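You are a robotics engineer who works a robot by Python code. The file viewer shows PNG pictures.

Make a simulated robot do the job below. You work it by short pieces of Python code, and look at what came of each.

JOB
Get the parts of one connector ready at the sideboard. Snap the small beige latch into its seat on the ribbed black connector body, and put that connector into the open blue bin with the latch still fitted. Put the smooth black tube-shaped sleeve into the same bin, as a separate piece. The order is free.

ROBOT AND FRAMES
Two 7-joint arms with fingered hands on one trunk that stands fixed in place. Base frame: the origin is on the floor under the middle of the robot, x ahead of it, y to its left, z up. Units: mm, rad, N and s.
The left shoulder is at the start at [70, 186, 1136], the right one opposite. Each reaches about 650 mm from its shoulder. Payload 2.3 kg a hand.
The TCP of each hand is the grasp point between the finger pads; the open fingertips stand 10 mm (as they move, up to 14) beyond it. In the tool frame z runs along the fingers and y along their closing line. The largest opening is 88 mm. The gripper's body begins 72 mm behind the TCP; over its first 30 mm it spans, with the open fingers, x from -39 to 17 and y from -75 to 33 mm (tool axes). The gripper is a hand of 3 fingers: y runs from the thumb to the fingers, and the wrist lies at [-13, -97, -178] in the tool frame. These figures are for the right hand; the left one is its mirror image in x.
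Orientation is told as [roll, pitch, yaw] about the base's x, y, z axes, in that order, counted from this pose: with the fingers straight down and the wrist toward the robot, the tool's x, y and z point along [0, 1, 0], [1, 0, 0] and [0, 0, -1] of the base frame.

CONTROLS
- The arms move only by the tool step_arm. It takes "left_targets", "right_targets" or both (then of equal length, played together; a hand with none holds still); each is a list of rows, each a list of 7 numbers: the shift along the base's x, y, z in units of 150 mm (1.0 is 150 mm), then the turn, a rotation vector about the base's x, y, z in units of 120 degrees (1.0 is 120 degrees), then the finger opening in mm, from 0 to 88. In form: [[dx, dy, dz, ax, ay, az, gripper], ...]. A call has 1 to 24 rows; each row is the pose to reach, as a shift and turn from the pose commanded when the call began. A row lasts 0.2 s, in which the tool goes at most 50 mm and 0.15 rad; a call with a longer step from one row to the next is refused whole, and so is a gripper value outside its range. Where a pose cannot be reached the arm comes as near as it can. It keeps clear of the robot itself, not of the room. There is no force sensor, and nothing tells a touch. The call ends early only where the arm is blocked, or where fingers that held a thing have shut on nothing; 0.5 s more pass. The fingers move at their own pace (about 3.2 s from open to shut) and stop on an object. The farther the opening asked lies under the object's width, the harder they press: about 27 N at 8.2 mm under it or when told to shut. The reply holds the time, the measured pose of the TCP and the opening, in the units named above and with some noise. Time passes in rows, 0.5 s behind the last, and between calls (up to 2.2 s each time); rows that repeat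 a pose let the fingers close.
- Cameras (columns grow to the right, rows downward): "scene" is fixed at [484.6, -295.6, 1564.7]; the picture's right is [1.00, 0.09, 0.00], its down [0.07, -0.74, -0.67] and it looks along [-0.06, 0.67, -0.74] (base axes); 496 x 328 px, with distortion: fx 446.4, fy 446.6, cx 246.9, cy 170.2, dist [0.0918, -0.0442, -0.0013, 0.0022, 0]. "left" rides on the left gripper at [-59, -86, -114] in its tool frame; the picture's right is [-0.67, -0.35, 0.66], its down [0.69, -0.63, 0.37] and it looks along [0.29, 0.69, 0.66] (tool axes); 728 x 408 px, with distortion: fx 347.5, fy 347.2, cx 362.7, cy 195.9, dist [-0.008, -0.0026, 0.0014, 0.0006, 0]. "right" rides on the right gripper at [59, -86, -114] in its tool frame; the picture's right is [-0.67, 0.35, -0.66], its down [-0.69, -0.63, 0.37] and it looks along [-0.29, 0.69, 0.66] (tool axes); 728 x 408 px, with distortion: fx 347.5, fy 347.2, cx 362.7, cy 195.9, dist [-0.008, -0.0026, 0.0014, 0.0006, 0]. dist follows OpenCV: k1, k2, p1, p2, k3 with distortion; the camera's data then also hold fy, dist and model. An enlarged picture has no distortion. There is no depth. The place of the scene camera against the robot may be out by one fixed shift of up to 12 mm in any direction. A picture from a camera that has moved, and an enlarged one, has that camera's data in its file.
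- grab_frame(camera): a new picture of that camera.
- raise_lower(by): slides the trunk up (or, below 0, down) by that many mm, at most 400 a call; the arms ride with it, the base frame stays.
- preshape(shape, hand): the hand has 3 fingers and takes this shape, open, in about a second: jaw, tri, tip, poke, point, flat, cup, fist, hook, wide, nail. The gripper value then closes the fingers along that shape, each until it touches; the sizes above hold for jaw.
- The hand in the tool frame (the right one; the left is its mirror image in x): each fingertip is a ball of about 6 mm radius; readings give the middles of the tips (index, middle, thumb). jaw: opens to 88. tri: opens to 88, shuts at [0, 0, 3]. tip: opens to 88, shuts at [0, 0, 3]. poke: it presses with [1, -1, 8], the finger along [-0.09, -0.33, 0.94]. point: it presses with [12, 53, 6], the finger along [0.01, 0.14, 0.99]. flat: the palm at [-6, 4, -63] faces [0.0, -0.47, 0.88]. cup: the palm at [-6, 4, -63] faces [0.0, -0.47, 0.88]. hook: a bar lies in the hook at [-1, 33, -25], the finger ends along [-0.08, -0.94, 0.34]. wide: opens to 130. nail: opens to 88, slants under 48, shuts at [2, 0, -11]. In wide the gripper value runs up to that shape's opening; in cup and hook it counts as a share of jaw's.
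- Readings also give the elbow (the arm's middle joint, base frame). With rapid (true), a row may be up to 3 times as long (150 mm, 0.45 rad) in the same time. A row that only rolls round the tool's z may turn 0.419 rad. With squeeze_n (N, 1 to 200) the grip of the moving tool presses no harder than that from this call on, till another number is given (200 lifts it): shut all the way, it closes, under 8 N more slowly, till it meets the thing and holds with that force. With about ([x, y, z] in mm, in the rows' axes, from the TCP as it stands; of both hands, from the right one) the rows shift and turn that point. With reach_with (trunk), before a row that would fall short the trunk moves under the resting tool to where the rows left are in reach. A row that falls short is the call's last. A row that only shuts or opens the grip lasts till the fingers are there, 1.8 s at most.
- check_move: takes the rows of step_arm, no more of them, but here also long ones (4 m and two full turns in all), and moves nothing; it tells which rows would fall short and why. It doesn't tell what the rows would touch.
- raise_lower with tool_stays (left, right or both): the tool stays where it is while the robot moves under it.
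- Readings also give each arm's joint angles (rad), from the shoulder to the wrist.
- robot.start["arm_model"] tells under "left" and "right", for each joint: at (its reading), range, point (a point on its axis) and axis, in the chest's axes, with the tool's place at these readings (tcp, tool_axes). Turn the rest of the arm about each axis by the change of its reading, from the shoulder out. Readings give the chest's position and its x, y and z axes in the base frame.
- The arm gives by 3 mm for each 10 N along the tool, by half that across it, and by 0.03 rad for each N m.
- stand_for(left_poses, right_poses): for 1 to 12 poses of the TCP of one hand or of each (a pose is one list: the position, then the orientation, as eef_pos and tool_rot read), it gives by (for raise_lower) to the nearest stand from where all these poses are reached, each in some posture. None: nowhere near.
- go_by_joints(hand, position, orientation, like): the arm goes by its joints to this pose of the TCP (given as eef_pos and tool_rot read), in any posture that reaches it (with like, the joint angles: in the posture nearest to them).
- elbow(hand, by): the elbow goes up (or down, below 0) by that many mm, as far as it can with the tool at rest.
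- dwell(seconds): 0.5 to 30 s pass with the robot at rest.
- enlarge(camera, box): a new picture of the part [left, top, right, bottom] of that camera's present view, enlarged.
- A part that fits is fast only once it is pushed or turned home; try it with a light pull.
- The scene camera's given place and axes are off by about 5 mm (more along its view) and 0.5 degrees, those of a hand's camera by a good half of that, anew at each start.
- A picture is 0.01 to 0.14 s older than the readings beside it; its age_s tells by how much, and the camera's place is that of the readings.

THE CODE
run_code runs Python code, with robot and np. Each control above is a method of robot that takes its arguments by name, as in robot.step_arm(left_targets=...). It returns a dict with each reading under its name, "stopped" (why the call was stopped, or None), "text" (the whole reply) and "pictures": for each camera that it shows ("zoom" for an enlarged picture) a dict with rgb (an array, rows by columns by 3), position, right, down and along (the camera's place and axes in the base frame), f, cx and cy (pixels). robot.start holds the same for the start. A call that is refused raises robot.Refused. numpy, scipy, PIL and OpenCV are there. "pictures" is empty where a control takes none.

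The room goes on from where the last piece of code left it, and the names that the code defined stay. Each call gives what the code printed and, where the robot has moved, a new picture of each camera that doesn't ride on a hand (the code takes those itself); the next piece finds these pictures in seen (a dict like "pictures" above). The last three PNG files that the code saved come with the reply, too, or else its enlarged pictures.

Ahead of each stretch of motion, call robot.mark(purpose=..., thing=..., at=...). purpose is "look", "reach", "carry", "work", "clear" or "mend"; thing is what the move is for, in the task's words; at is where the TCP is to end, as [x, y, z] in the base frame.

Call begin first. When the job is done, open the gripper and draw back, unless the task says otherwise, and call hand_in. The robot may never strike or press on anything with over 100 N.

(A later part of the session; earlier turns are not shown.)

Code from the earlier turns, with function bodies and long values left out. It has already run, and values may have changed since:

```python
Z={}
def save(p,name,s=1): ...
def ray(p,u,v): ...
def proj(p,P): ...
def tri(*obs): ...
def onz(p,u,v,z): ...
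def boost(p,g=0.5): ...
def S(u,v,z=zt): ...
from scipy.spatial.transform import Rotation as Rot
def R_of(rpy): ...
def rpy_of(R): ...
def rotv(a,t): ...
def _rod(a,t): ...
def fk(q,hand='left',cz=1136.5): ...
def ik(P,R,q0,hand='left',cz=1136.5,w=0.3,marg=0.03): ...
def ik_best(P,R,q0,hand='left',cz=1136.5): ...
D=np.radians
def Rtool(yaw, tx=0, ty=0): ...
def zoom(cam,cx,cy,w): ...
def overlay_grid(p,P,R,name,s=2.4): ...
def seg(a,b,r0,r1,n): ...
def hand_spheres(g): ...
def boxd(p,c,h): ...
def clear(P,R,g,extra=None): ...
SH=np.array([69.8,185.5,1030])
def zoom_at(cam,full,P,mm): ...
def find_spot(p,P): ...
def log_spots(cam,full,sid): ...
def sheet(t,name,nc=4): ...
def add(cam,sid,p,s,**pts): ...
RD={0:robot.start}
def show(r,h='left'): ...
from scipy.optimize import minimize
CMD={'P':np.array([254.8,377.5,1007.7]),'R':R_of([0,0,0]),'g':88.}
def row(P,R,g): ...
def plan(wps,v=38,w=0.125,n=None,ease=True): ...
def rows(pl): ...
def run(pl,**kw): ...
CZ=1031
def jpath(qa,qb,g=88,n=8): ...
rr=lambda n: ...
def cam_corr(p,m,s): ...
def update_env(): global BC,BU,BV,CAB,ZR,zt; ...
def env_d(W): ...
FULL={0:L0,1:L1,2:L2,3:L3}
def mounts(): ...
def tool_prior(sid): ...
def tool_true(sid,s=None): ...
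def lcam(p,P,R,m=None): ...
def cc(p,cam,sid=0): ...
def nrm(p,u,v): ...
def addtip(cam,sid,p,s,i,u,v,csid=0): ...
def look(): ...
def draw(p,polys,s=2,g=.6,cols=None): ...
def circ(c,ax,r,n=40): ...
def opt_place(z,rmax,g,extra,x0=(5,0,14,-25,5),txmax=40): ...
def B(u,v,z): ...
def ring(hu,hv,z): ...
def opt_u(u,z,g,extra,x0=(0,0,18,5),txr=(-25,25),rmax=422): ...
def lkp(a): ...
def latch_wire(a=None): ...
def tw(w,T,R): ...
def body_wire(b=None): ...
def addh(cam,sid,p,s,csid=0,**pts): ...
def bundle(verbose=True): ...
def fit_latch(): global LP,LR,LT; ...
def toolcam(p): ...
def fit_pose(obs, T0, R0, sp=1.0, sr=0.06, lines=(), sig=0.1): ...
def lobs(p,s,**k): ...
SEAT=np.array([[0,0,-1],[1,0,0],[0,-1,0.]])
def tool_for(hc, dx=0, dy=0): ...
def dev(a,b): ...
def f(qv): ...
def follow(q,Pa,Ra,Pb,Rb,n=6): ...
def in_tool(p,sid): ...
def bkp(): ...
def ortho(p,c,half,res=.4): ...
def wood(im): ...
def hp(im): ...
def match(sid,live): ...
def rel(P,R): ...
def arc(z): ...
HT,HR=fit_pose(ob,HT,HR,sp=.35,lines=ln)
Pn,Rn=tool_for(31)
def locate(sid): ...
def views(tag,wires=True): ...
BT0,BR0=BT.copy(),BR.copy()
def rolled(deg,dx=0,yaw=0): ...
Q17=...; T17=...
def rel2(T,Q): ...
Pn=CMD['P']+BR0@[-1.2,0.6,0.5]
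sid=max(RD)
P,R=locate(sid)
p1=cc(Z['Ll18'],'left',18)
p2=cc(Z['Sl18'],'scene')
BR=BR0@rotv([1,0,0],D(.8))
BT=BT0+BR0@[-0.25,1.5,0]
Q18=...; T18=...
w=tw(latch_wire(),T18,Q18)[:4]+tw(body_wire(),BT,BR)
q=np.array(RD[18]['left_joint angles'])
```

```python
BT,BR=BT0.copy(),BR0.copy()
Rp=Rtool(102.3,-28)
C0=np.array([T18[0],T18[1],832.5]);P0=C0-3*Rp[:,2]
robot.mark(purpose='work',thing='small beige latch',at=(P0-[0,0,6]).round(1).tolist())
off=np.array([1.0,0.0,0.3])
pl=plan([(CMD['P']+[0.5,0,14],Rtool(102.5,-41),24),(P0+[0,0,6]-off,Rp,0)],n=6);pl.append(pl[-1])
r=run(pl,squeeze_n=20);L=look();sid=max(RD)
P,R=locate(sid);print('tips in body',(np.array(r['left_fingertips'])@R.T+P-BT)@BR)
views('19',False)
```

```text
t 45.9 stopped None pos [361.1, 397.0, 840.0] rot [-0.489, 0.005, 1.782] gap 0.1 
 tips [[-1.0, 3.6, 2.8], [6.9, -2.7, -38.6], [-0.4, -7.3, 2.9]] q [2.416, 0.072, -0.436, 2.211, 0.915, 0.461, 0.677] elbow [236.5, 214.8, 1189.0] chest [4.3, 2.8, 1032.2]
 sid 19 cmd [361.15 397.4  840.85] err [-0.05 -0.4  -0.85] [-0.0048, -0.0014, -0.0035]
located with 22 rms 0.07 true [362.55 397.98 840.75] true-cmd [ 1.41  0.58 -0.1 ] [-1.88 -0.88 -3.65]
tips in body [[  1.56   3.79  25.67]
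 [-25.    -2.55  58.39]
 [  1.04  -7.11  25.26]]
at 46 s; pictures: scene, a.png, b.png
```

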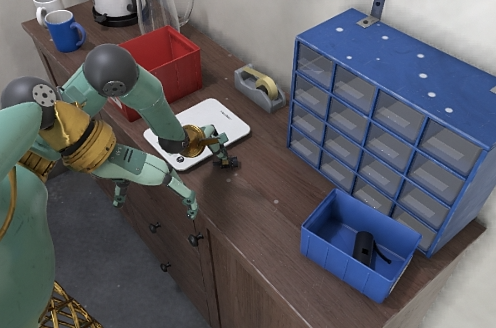

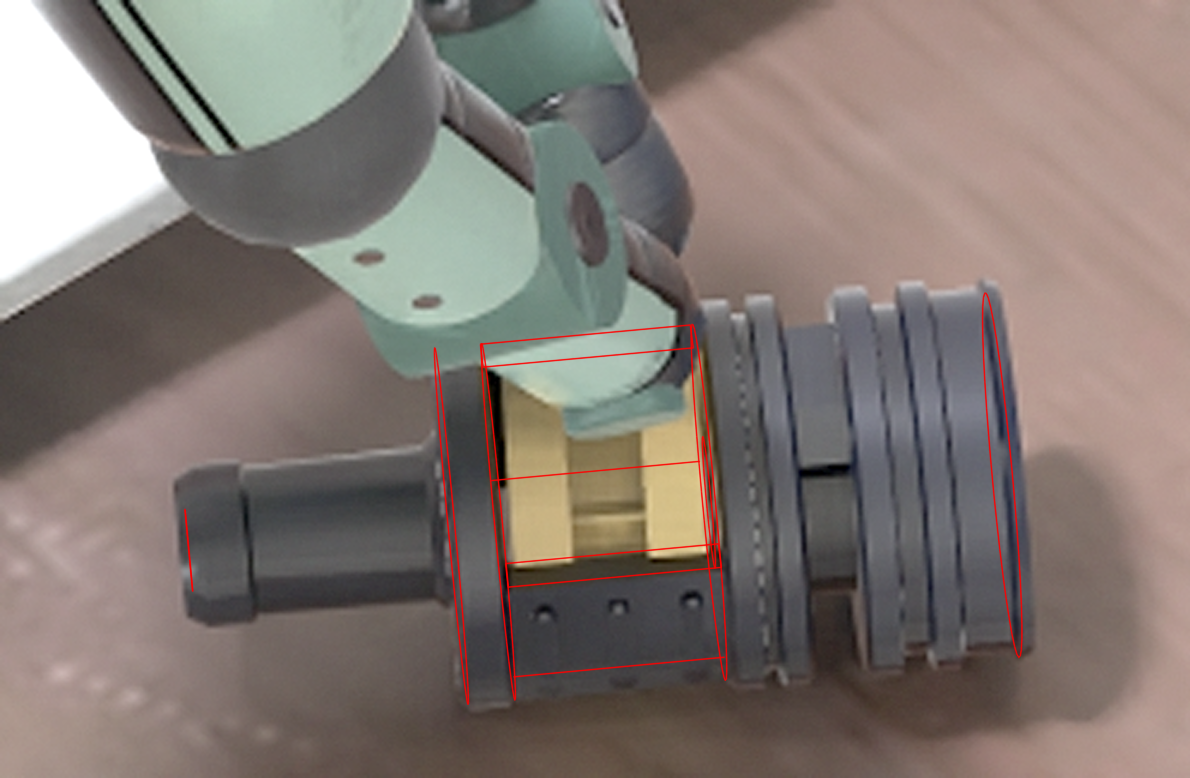

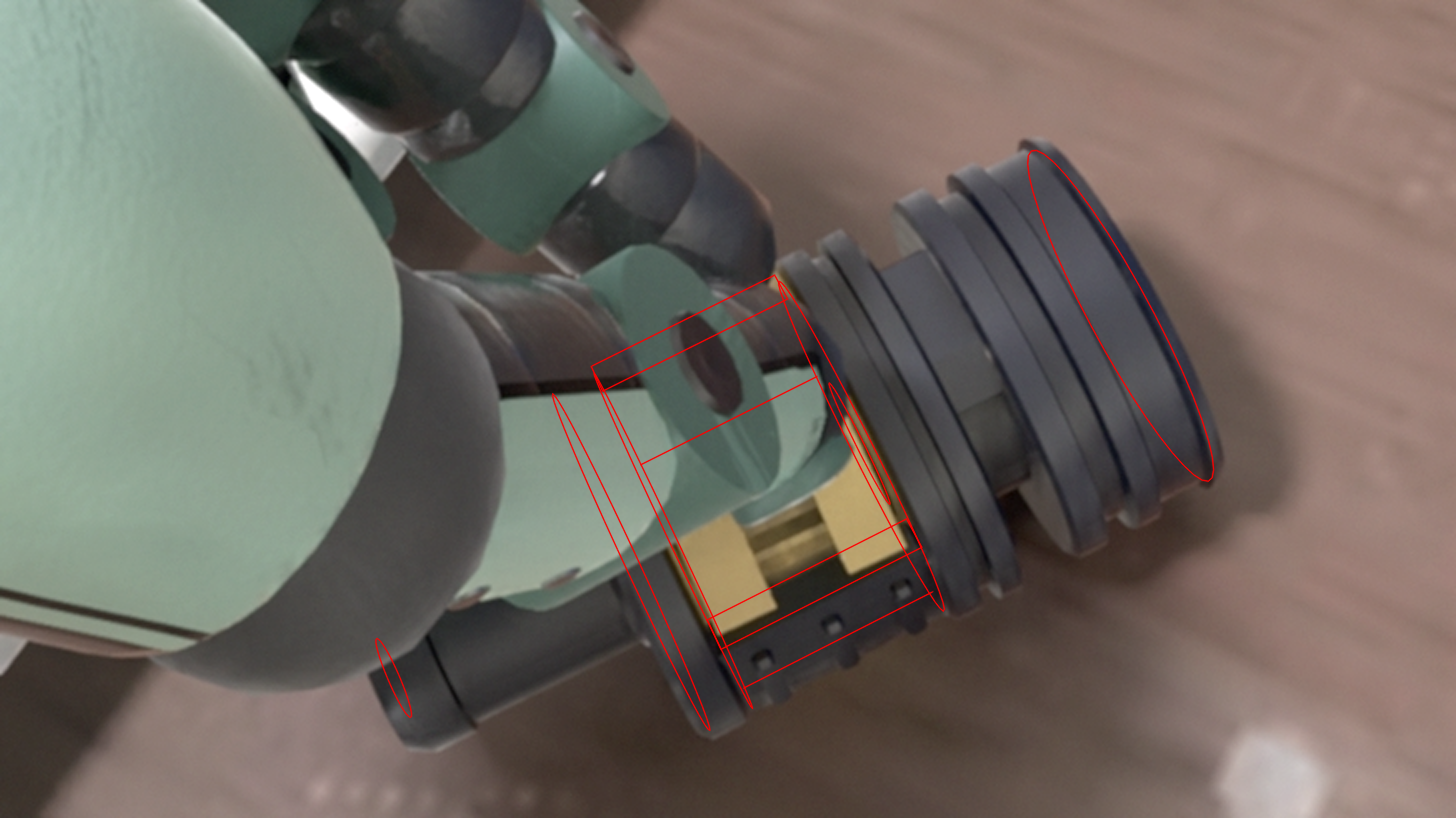

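```python
Ph=CMD['P']+BR@[-0.7,0.3,0]
pl=[(Ph-[0,0,d],Rp,0) for d in (2,4.5,6.5,8,9.5,11)]
r=run(pl);L=look();sid=max(RD)
P,R=locate(sid);print('tips in body',(np.array(r['left_fingertips'])@R.T+P-BT)@BR)
views('20',False)
```

```text
t 47.6 stopped None pos [360.9, 396.3, 831.5] rot [-0.491, -0.001, 1.781] gap 0.1 
 tips [[-1.9, 0.7, 3.8], [6.9, -3.0, -44.0], [-0.7, -5.5, 3.1]] q [2.381, 0.101, -0.408, 2.204, 0.89, 0.508, 0.709] elbow [244.3, 216.1, 1182.2] chest [2.9, 1.2, 1032.2]
 sid 20 cmd [360.4  397.54 829.85] err [ 0.5  -1.24  1.65] [0.0015, -0.002, -0.0045]
located with 24 rms 0.071 true [361.99 396.   831.82] true-cmd [ 1.59 -1.54  1.97] [ 1.53 -3.74 -4.12]
tips in body [[  1.88  -0.87  16.28]
 [-28.63  -4.7   54.1 ]
 [  0.47  -7.06  16.28]]
at 48 s; pictures: scene, a.png, b.png
```

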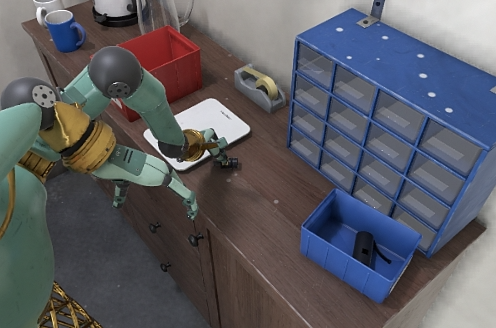

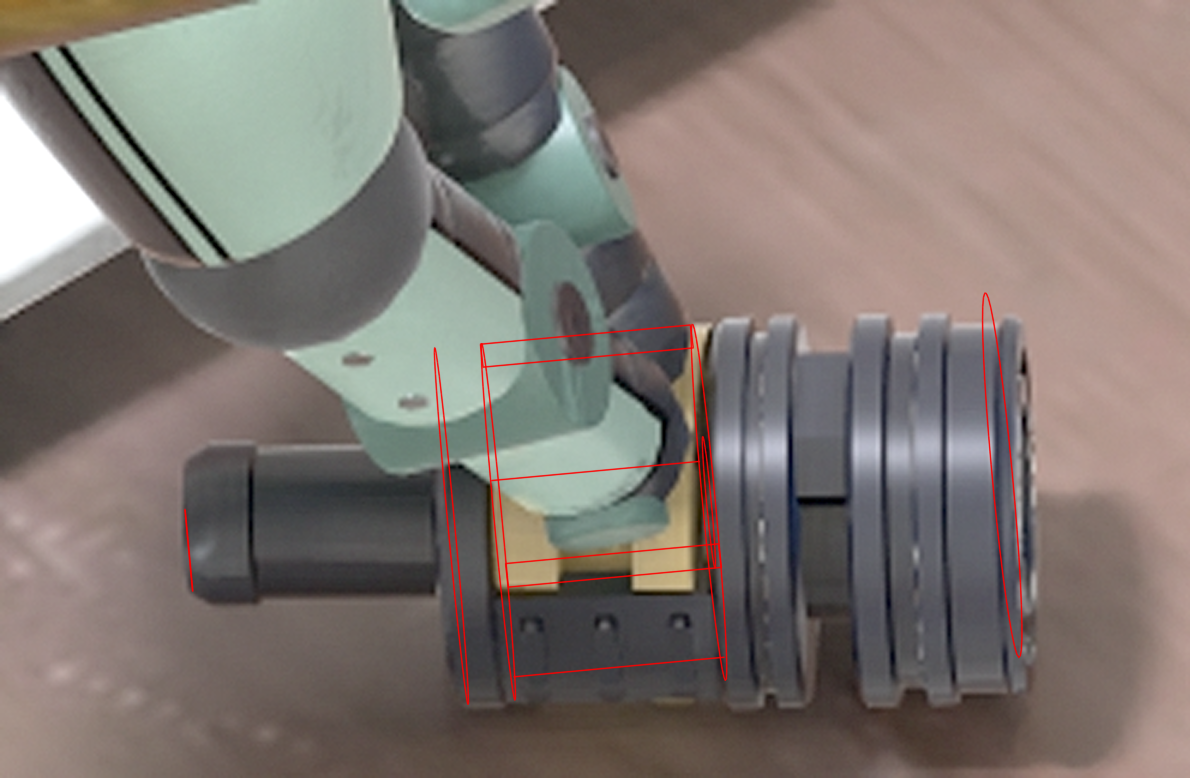

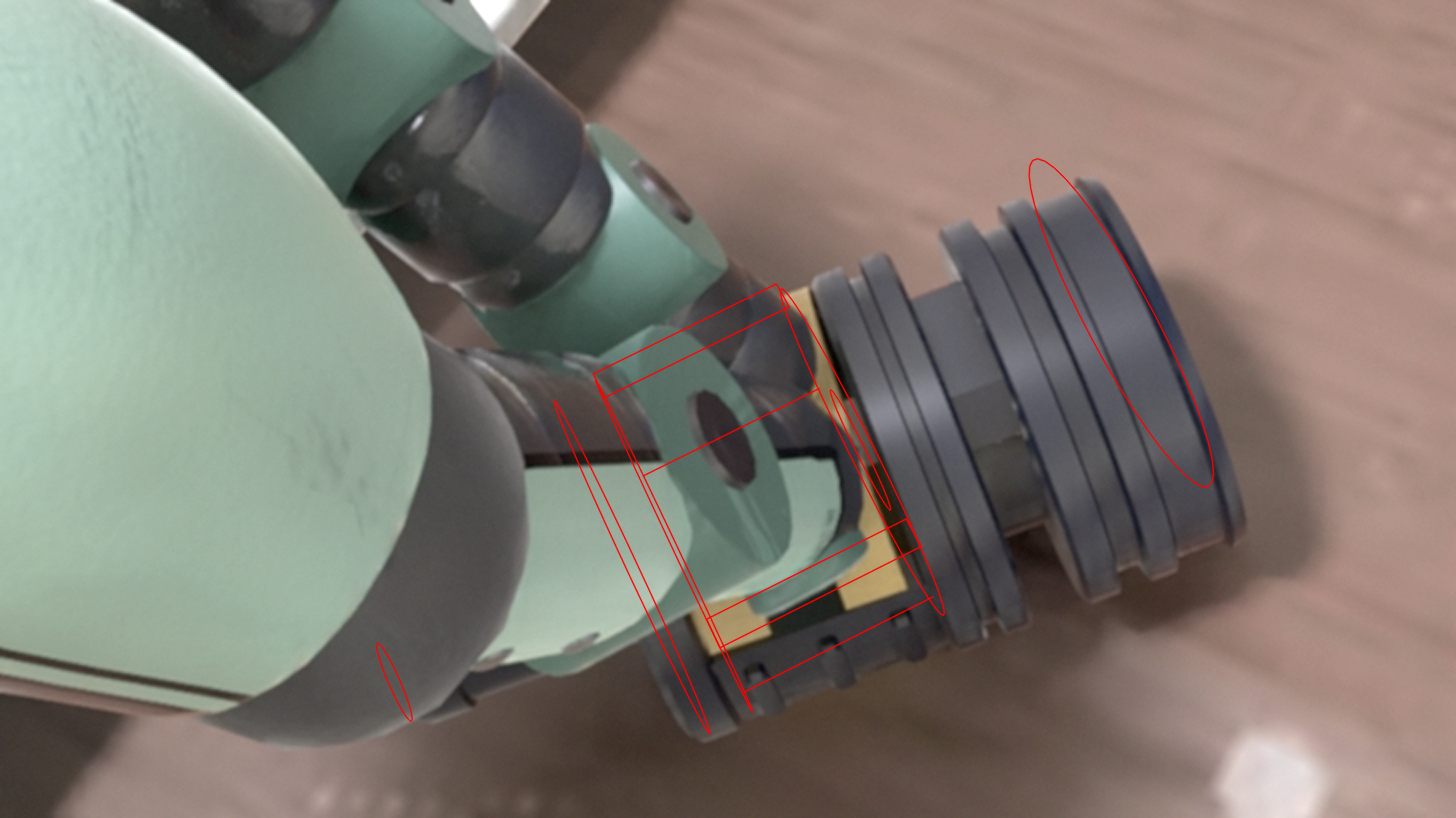

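```python
Pq=CMD['P'].copy()
r=run([(Pq+[0,0.5,-1.3],Rp,0),(Pq+[0,1.0,-2.6],Rp,0)]);L=look();sid=max(RD)
P,R=locate(sid);print('tips in body',(np.array(r['left_fingertips'])@R.T+P-BT)@BR)
views('21',False);save(boost(Z['Sl21'],.6),'c.png',2.4)
Pu=Pq+[0,0,13]
r=run([(Pq+[0,0.3,0],Rp,0),(Pq+[0,-0.5,3],Rp,0),(Pq+[0,-0.8,7],Rp,0),(Pu,Rp,16),(Pu+[0,0,2],Rp,32)]);L=look();sid=max(RD)
P,R=locate(sid);print('tips in body',(np.array(r['left_fingertips'])@R.T+P-BT)@BR)
views('22',False);save(boost(Z['Sl22'],.6),'a.png',2.4);save(boost(Z['Ll22'],.6),'b.png',2)
```

```text
t 48.7 stopped None pos [360.9, 396.8, 831.8] rot [-0.497, -0.004, 1.782] gap 0.1 
 tips [[-2.1, 2.1, 2.4], [7.5, -2.9, -42.7], [0.5, -5.1, 2.7]] q [2.374, 0.108, -0.41, 2.197, 0.883, 0.513, 0.71] elbow [241.3, 217.9, 1180.1] chest [1.4, -1.1, 1032.1]
 sid 21 cmd [360.4  398.54 827.25] err [ 0.5  -1.74  4.55] [0.0057, -0.0073, -0.0035]
located with 23 rms 0.061 true [361.48 396.52 831.82] true-cmd [ 1.08 -2.02  4.57] [ 5.83 -6.76 -3.66]
tips in body [[  1.02   1.14  17.64]
 [-29.05  -4.11  52.56]
 [ -1.15  -6.03  16.05]]
t 50.2 stopped None pos [362.6, 397.3, 846.2] rot [-0.489, 0.003, 1.781] gap 25.7 
 tips [[-0.9, 22.1, 3.4], [7.5, -2.9, -39.7], [0.7, -20.6, 2.1]] q [2.433, 0.052, -0.445, 2.217, 0.93, 0.44, 0.661] elbow [230.9, 208.1, 1191.1] chest [3.7, 2.7, 1031.4]
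 sid 22 cmd [360.4  397.54 844.85] err [ 2.2  -0.24  1.35] [-0.0029, -0.0009, -0.0045]
located with 23 rms 0.057 true [362.5  397.44 846.12] true-cmd [ 2.1  -0.11  1.27] [-2.02 -1.23 -3.67]
tips in body [[  1.64  21.74  30.54]
 [-26.25  -3.29  64.44]
 [ -0.54 -20.96  30.76]]
at 50 s; pictures: scene, c.png, a.png, b.png
```

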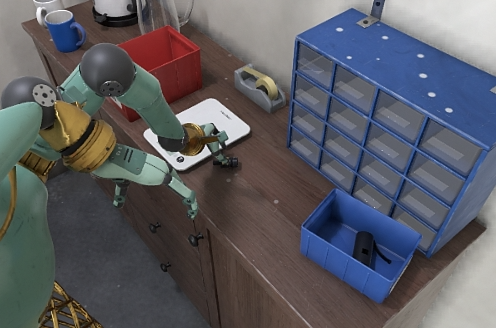

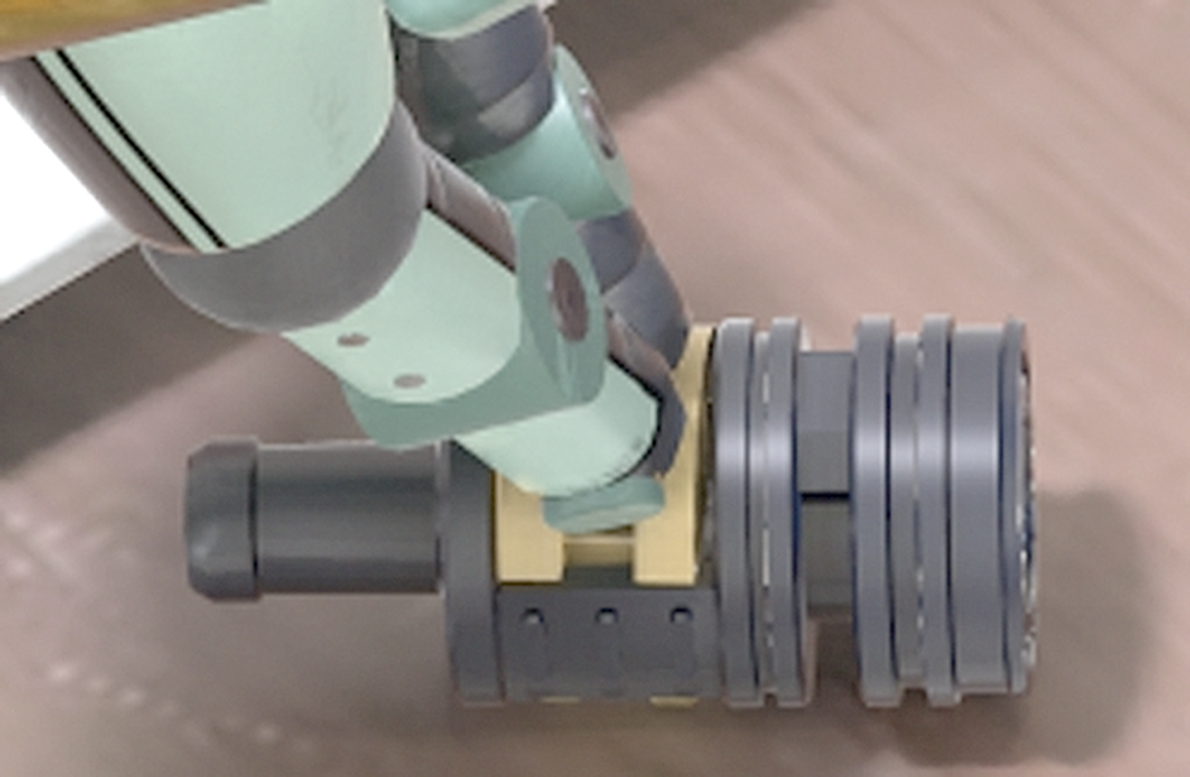

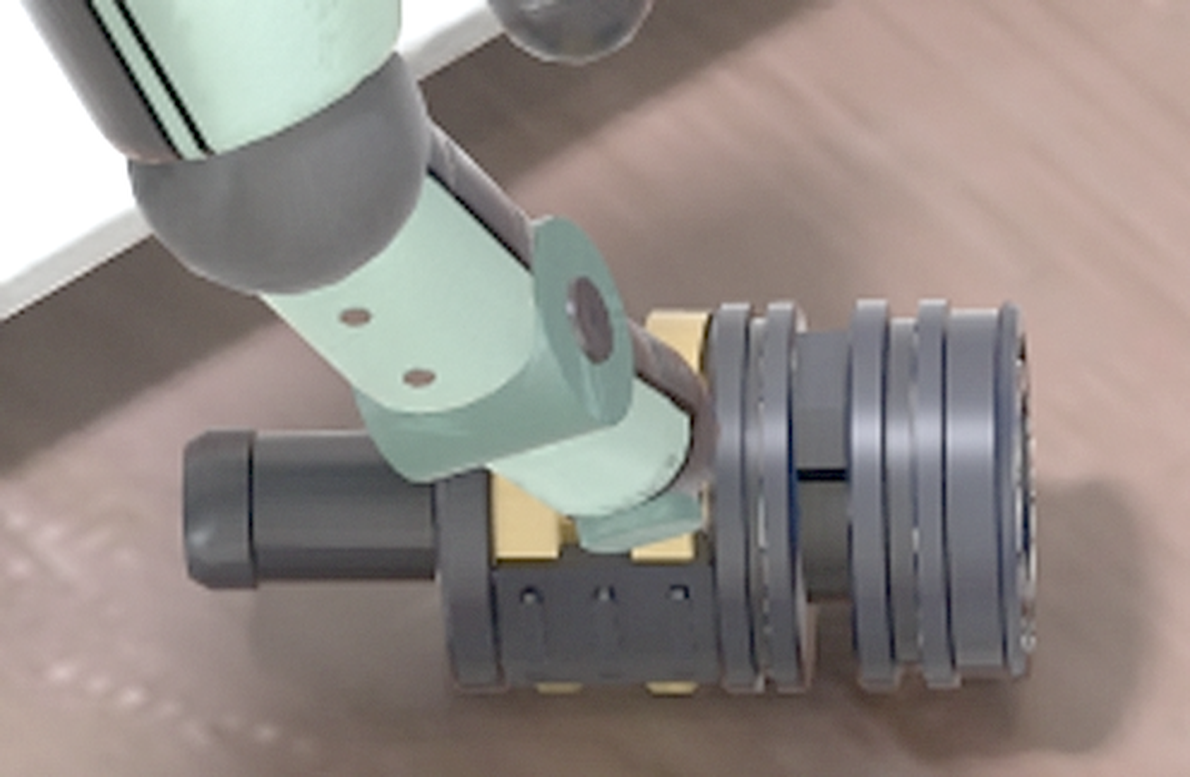

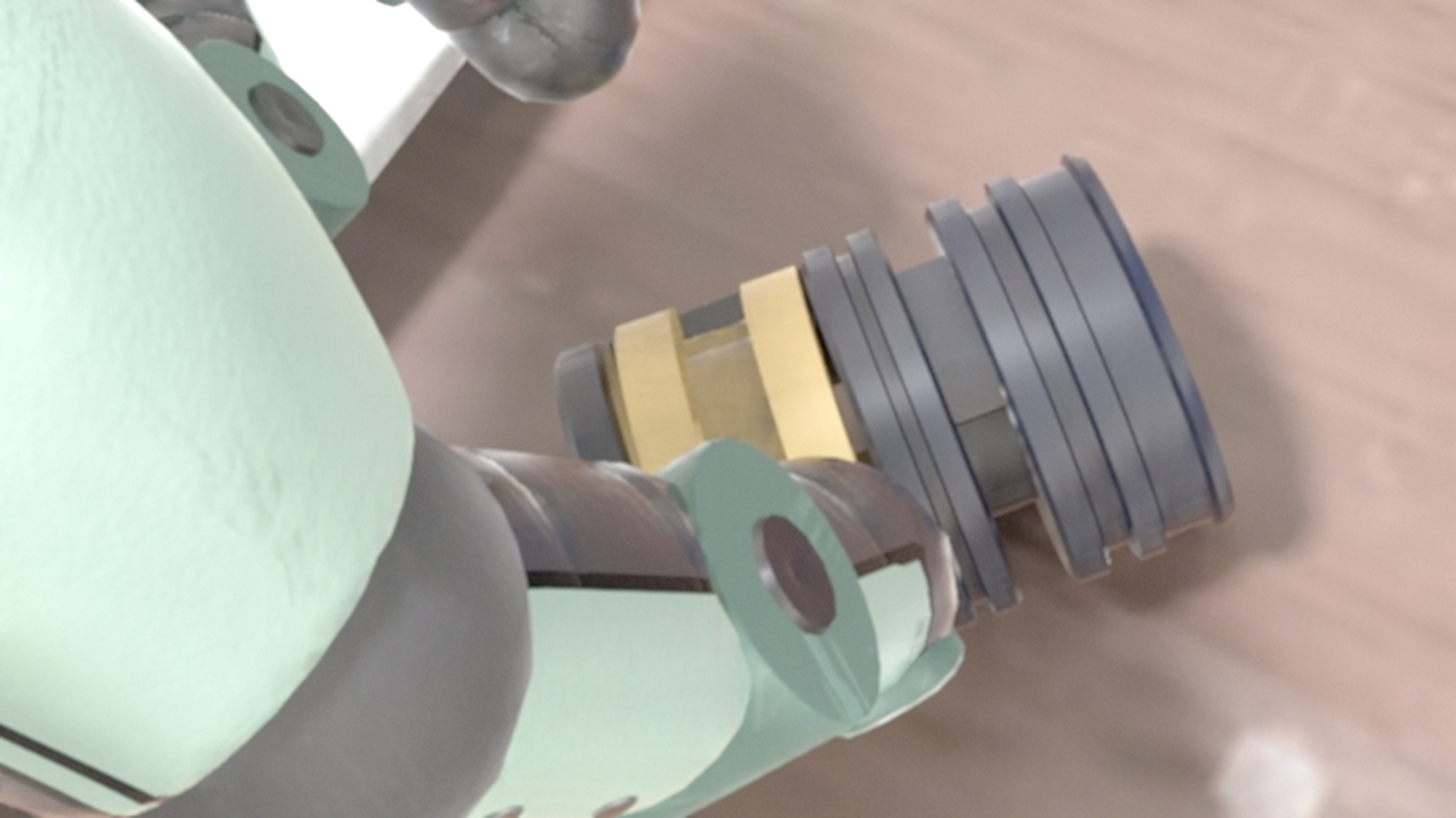

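```python
p1=cc(Z['Ll22'],'left',22);p2=cc(Z['Sl22'],'scene')
T22,Q22=fit_pose(lobs(p1,2,capR=(613,329),lowR=(738,286),botR=(796,267))+lobs(p2,2.4,lowL=(632,560),botL=(693,561),uppL=(558,559),capL=(496,558)),np.array([362.6,398.5,819.3]),rotv([0,0,1],D(5))@SEAT,sp=.4,sr=.1)
CR=Q22@SEAT.T;CT=T22-CR@[-.2,0,6.1];print(T22,CT,np.degrees(Rot.from_matrix(CR).as_euler('xyz')))
w=tw(latch_wire(),T22,Q22)+tw(body_wire(),CT,CR)
save(draw(p2,w,2,.6),'a.png')
ax=np.array([0,.605,.796]);W0=np.array([13,-97,-178.])
cuff=[circ(W0+ax*t,ax,r_) for t,r_ in ((45,34),(60,34),(75,34))]
for nm,key,sid in (('b.png','bin5',5),('c.png','cam',1)):
    P,R=tool_true(sid);p=cc(Z[key],'scene')
    s=hand_spheres(27 if sid==5 else 88)[56:];W=s[:,:3]@R.T+P
    save(draw(p,tw(cuff,P,R)+[circ(w,w-p['position'],r_) for w,r_ in zip(W,s[:,3])],2.4,.9,[(0,255,0)]*3+[(255,0,0)]*99),nm)
```

```text
fit shift [ 0.89 -0.14  0.22] rot deg [-2.74  0.58 -0.89] sd [0.05 0.23 0.31] [0.43 0.68 0.19] res [ 0.22 -0.06  0.04  0.   -0.3   0.05  0.07  0.02 -0.1   0.03 -0.11 -0.01  0.13 -0.02]
[363.49 398.36 819.52] [363.62 398.08 813.43] [-2.69  0.79  4.09]
at 50 s; pictures: a.png, b.png, c.png
```

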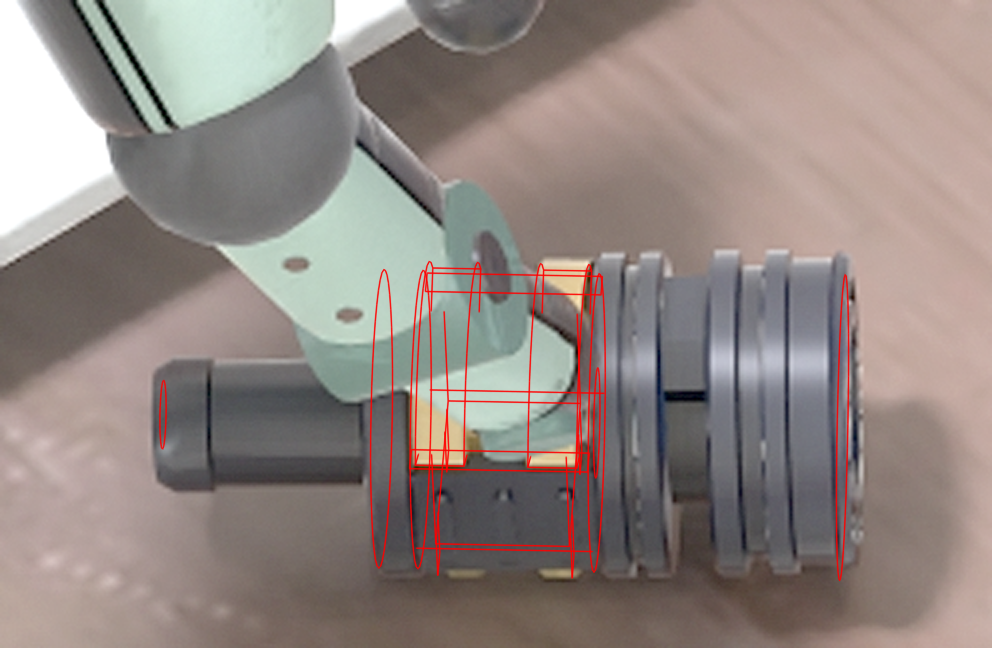

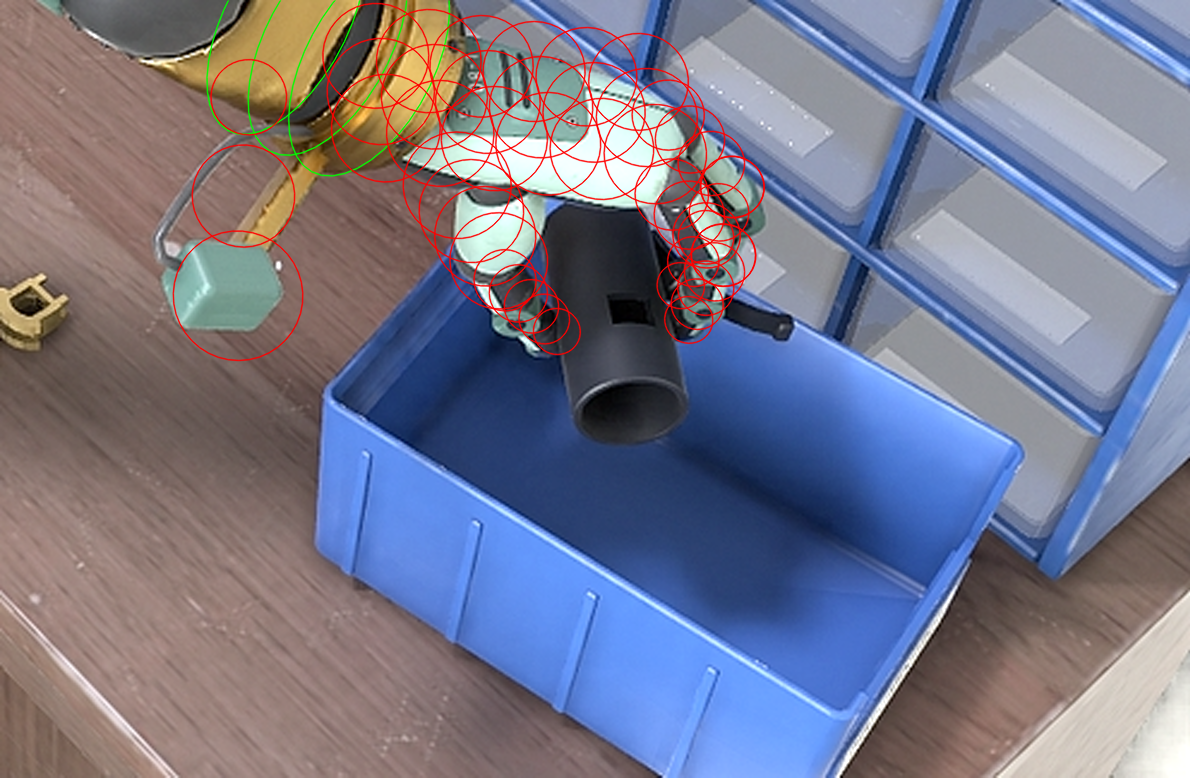

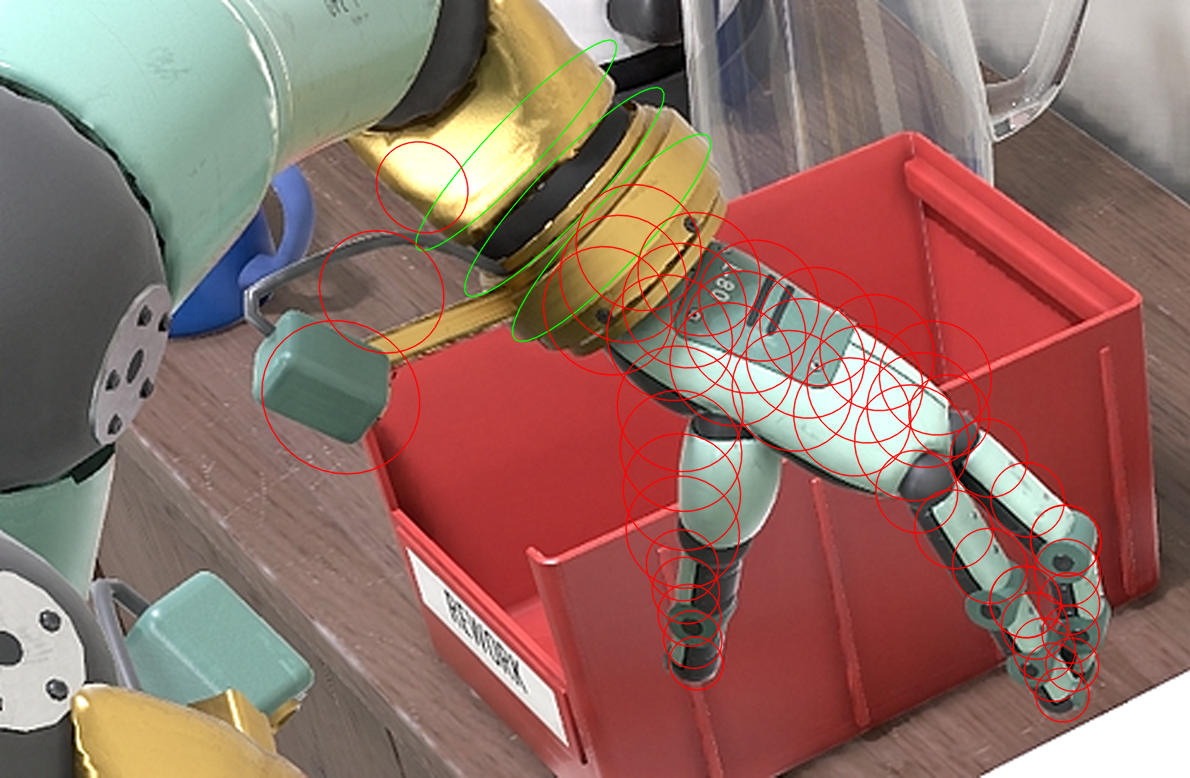

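```python
def hand_spheres(g):
    h=g/2+6;s=[]
    ax=np.array([0,.605,.796]);e1=np.array([1.,0,0]);e2=np.cross(ax,e1)
    for t,r_ in ((0,30),(25,30),(50,30),(63,33),(74,34),(83,33),(89,29)):
        for a in np.linspace(0,2*np.pi,28,endpoint=False):
            s.append(np.r_[np.array([13,-97,-178])+ax*t+(r_-4)*(np.cos(a)*e1+np.sin(a)*e2),4.5])
    for x in (-3,11,25): s+=seg([x,-42,-103],[x,20,-72],14,14,6)
    s+=seg([-9,-25,-78],[-8,-24-h*.25,-50],13,14,4)+seg([-6,-24-h*.4,-35],[0,-h-9,-14],10,10,3)+seg([0,-h-9,-14],[0,-h,2],9,7.5,3)
    s+=seg([-12,22,-66],[-8,25+h*.4,-30],10,9,4)+seg([-8,25+h*.4,-30],[0,h,2],9,7,5)
    s+=seg([12,26,-72],[11,30,-32],10,10,4)+seg([11,30,-32],[8,0,-36],9,8,4)
    s+=seg([-62,-95,-121],[-15,-72,-128],18,8,4)
    return np.array(s)
p=cc(Z['bin7'],'scene');l7=cc(FULL[7],'left',7)
print(tri((p,297/2.2,362/2.2),(l7,975/1.7,505/1.7)))
ZR=889;rim=np.array([onz(p,u/2.2,v/2.2,ZR) for u,v in [(288,360),(469,155),(938,407),(771,657)]])
BC=rim.mean(0)[:2];u=(rim[2]+rim[3]-rim[0]-rim[1])[:2];BU=u/np.linalg.norm(u);BV=np.array([-BU[1],BU[0]]);print(BC,np.degrees(np.arctan2(BU[1],BU[0])))
print('clearance at the sleeve drop, new outline',clear(np.array(RD[6]['left_eef_pos']),R_of(RD[6]['left_tool_rot']),26))
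sa=onz(p,630/2.2,420/2.2,822);sb=onz(p,608/2.2,565/2.2,822);print('sleeve',sa,sb,[(x[:2]-BC)@np.array([BU,BV]).T for x in (sa,sb)])
HS={g:hand_spheres(g) for g in (24,34)}
def clear2(P,R,g,extra):
    s=np.vstack([HS[g],extra]);W=s[:,:3]@R.T+P;d,dc=env_d(W)
    t=np.clip((W-sa)@(sb-sa)/((sb-sa)@(sb-sa)),0,1);ds=np.linalg.norm(W-sa-t[:,None]*(sb-sa),axis=1)-17
    return (d-s[:,3]).min(),(ds-s[:,3]).min()
def conn_spheres(tx):
    a=Rtool(90,tx).T@[1,0,0];return np.array(seg(a*-25+[0,0,3],a*-15+[0,0,3],7,7,2)+seg(a*-4+[0,0,3],a*18+[0,0,3],14,15,4))
for tx in (-28,-20,-12,-5):
    ex=conn_spheres(tx)
    def PR(x): return B(x[2],x[3],822),Rtool(x[0],tx,x[1])
    def f(x):
        P,R=PR(x);r=np.linalg.norm(P+R@[13,-97,-178]-SH);c=clear2(P,R,34,ex)
        return -min(c[0],c[1]+3)+3*max(0,r-434)+3*max(0,abs(x[2])-60,abs(x[3])-40)
    b=min([minimize(f,np.array([20,5,-35,0])+np.random.randn(4)*[20,5,8,6],method='Nelder-Mead',options=dict(maxfev=500)) for _ in range(6)],key=lambda s:s.fun)
    print(tx,b.x,np.round(clear2(*PR(b.x),34,ex),1),PR(b.x)[0])
for tx in (-20,-12,-5):
    print(tx,robot.check_move(left_targets=rows(plan([(CT+[0,0,15],Rtool(95,tx),34),(CT+[0,0,3],Rtool(95,tx,4),34)],n=5)))['text'].split('\n')[0])
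```

```text
(array([536.4, 180.1, 891.6]), [0.3, 0.3])
[640.69 182.32] -33.02834733366736
clearance at the sleeve drop, new outline (np.float64(-3.0135290130442627), np.float64(71.40540896494787), np.float64(9.514625939742245))
sleeve [662.45 214.99 822.  ] [650.04 153.68 822.  ] [array([ 0.44, 39.25]), array([ 23.45, -18.91])]
-28 [  1.58   9.16 -29.99 -15.59] [-11.    2.3] [607.05 185.59 822.  ]
-20 [ 28.59  -4.81 -24.29 -19.71] [-2.1  0.1] [609.59 179.03 822.  ]
-12 [ 24.21  -0.22 -29.58 -10.48] [4.1 1.1] [610.18 189.65 822.  ]
-5 [ 20.03   1.91 -36.86  -3.47] [7.2 4.2] [607.9 199.5 822. ]
-20 every row is in reach
-12 every row is in reach
-5 every row is in reach
at 50 s; pictures: scene
```

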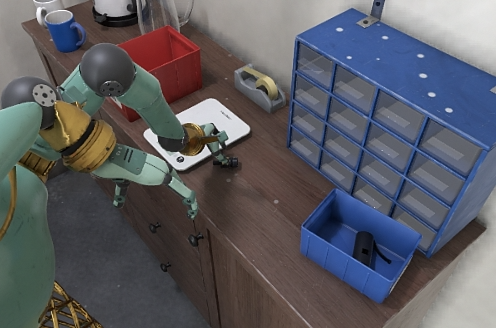

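```python
Rc=Rtool(94.3,-22)
Cc=CT+[0,0,12.7]+CR@[-0.2,0,0]
off=np.array([1.6,0,0.3])
Pc=Cc-2.8*Rc[:,2]-off
robot.mark(purpose='work',thing='small beige latch',at=Pc.round(1).tolist())
pl=plan([(Pc,Rc,28)],n=4)+[(Pc,Rc,0)]
r=run(pl,squeeze_n=4);L=look();sid=max(RD)
BT,BR=CT,CR
P,R=locate(sid);print('tips in body',(np.array(r['left_fingertips'])@R.T+P-BT)@BR)
views('23',False)
```

```text
t 52.9 stopped None pos [361.9, 396.9, 829.3] rot [-0.387, 0.0, 1.644] gap 9.8 
 tips [[-1.4, 9.8, 3.1], [7.3, -3.2, -42.8], [-0.6, -10.9, 2.0]] q [2.402, 0.12, -0.459, 2.182, 0.796, 0.417, 0.581] elbow [239.6, 223.1, 1184.7] chest [3.5, 2.4, 1031.4]
 sid 23 cmd [360.78 397.99 828.43] err [ 1.12 -1.09  0.87] [0.0002, -0.003, -0.0018]
located with 24 rms 0.067 true [361.53 397.66 828.92] true-cmd [ 0.75 -0.33  0.49] [ 1.48 -3.67 -2.13]
tips in body [[  0.15   8.9   13.6 ]
 [-25.78  -5.99  51.77]
 [ -0.99 -11.81  13.3 ]]
at 53 s; pictures: scene, a.png, b.png
```

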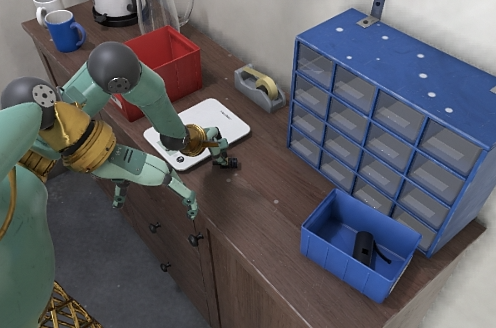

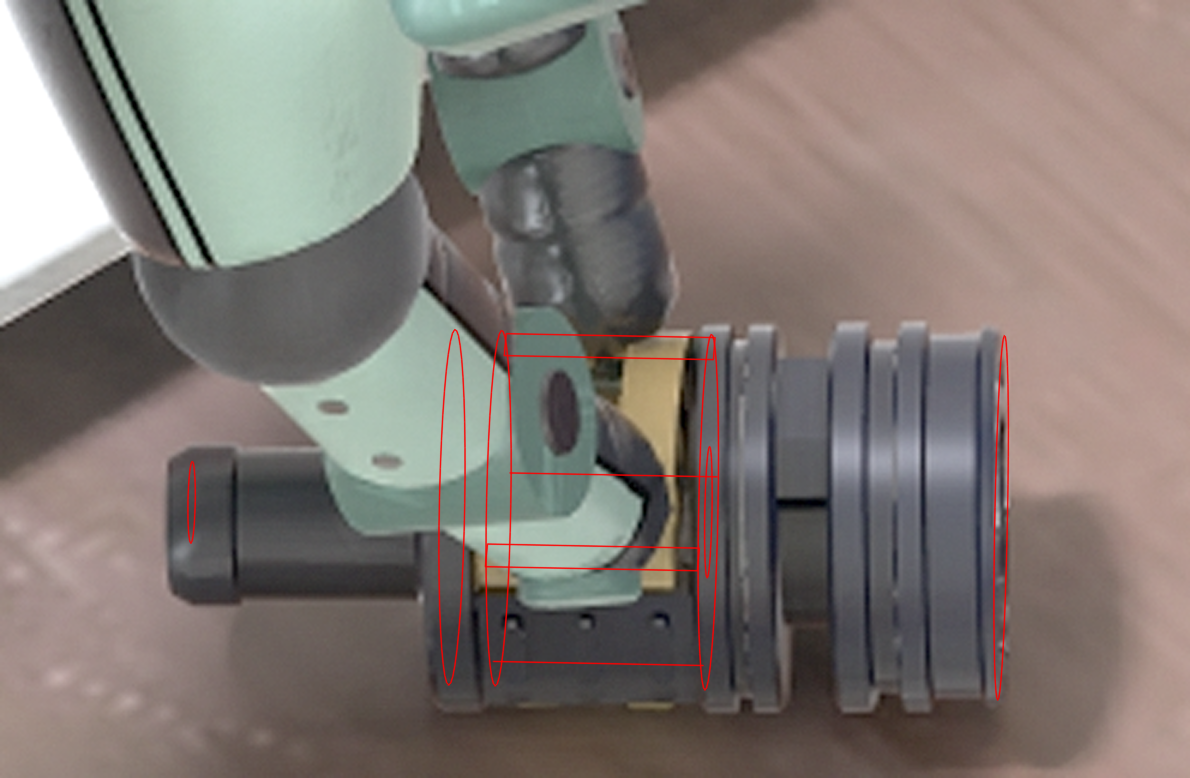

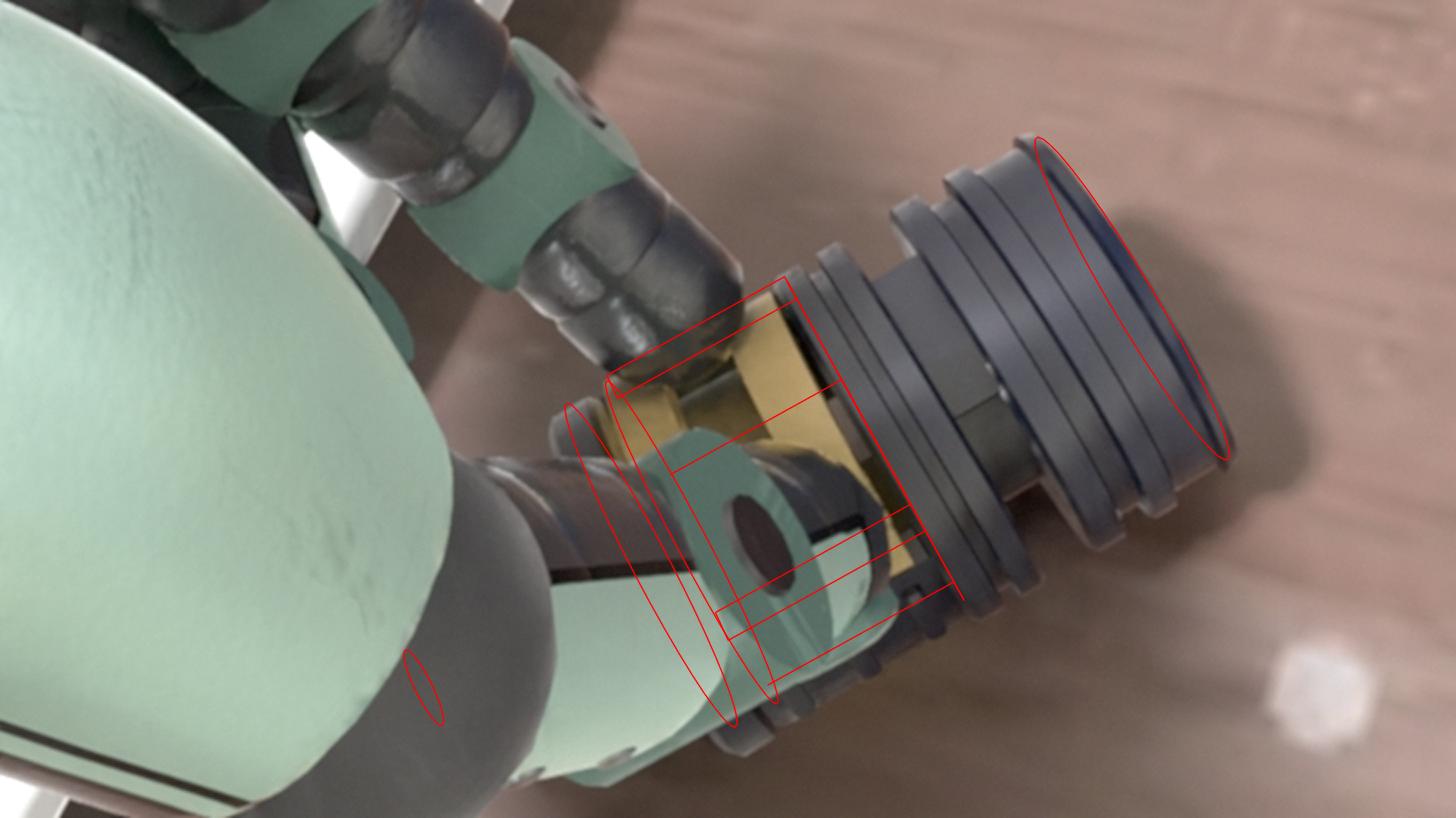

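```python
robot.mark(purpose='work',thing='small beige latch',at=(Pc+[0,0,5]).round(1).tolist())
r=run([(Pc+[0,0,d],Rc,0) for d in (1.5,3.2,5)]);L=look();sid=max(RD)
P,R=locate(sid);print('tips in body',(np.array(r['left_fingertips'])@R.T+P-BT)@BR)
views('24',False)
```

```text
t 54.0 stopped None pos [360.1, 397.4, 834.2] rot [-0.387, 0.0, 1.644] gap 4.5 
 tips [[-0.9, 6.4, 2.8], [7.4, -3.9, -41.9], [0.1, -6.8, 2.0]] q [2.423, 0.103, -0.473, 2.189, 0.805, 0.394, 0.569] elbow [232.6, 220.5, 1183.8] chest [3.7, 2.7, 1031.4]
 sid 24 cmd [360.78 397.99 833.43] err [-0.68 -0.59  0.77] [0.0002, -0.003, -0.0018]
located with 24 rms 0.061 true [361.21 398.16 834.49] true-cmd [0.43 0.17 1.06] [ 0.94 -3.41 -2.05]
tips in body [[ -0.78   5.77  19.09]
 [-25.86  -6.37  56.47]
 [ -1.99  -7.44  18.81]]
at 54 s; pictures: scene, a.png, b.png
```

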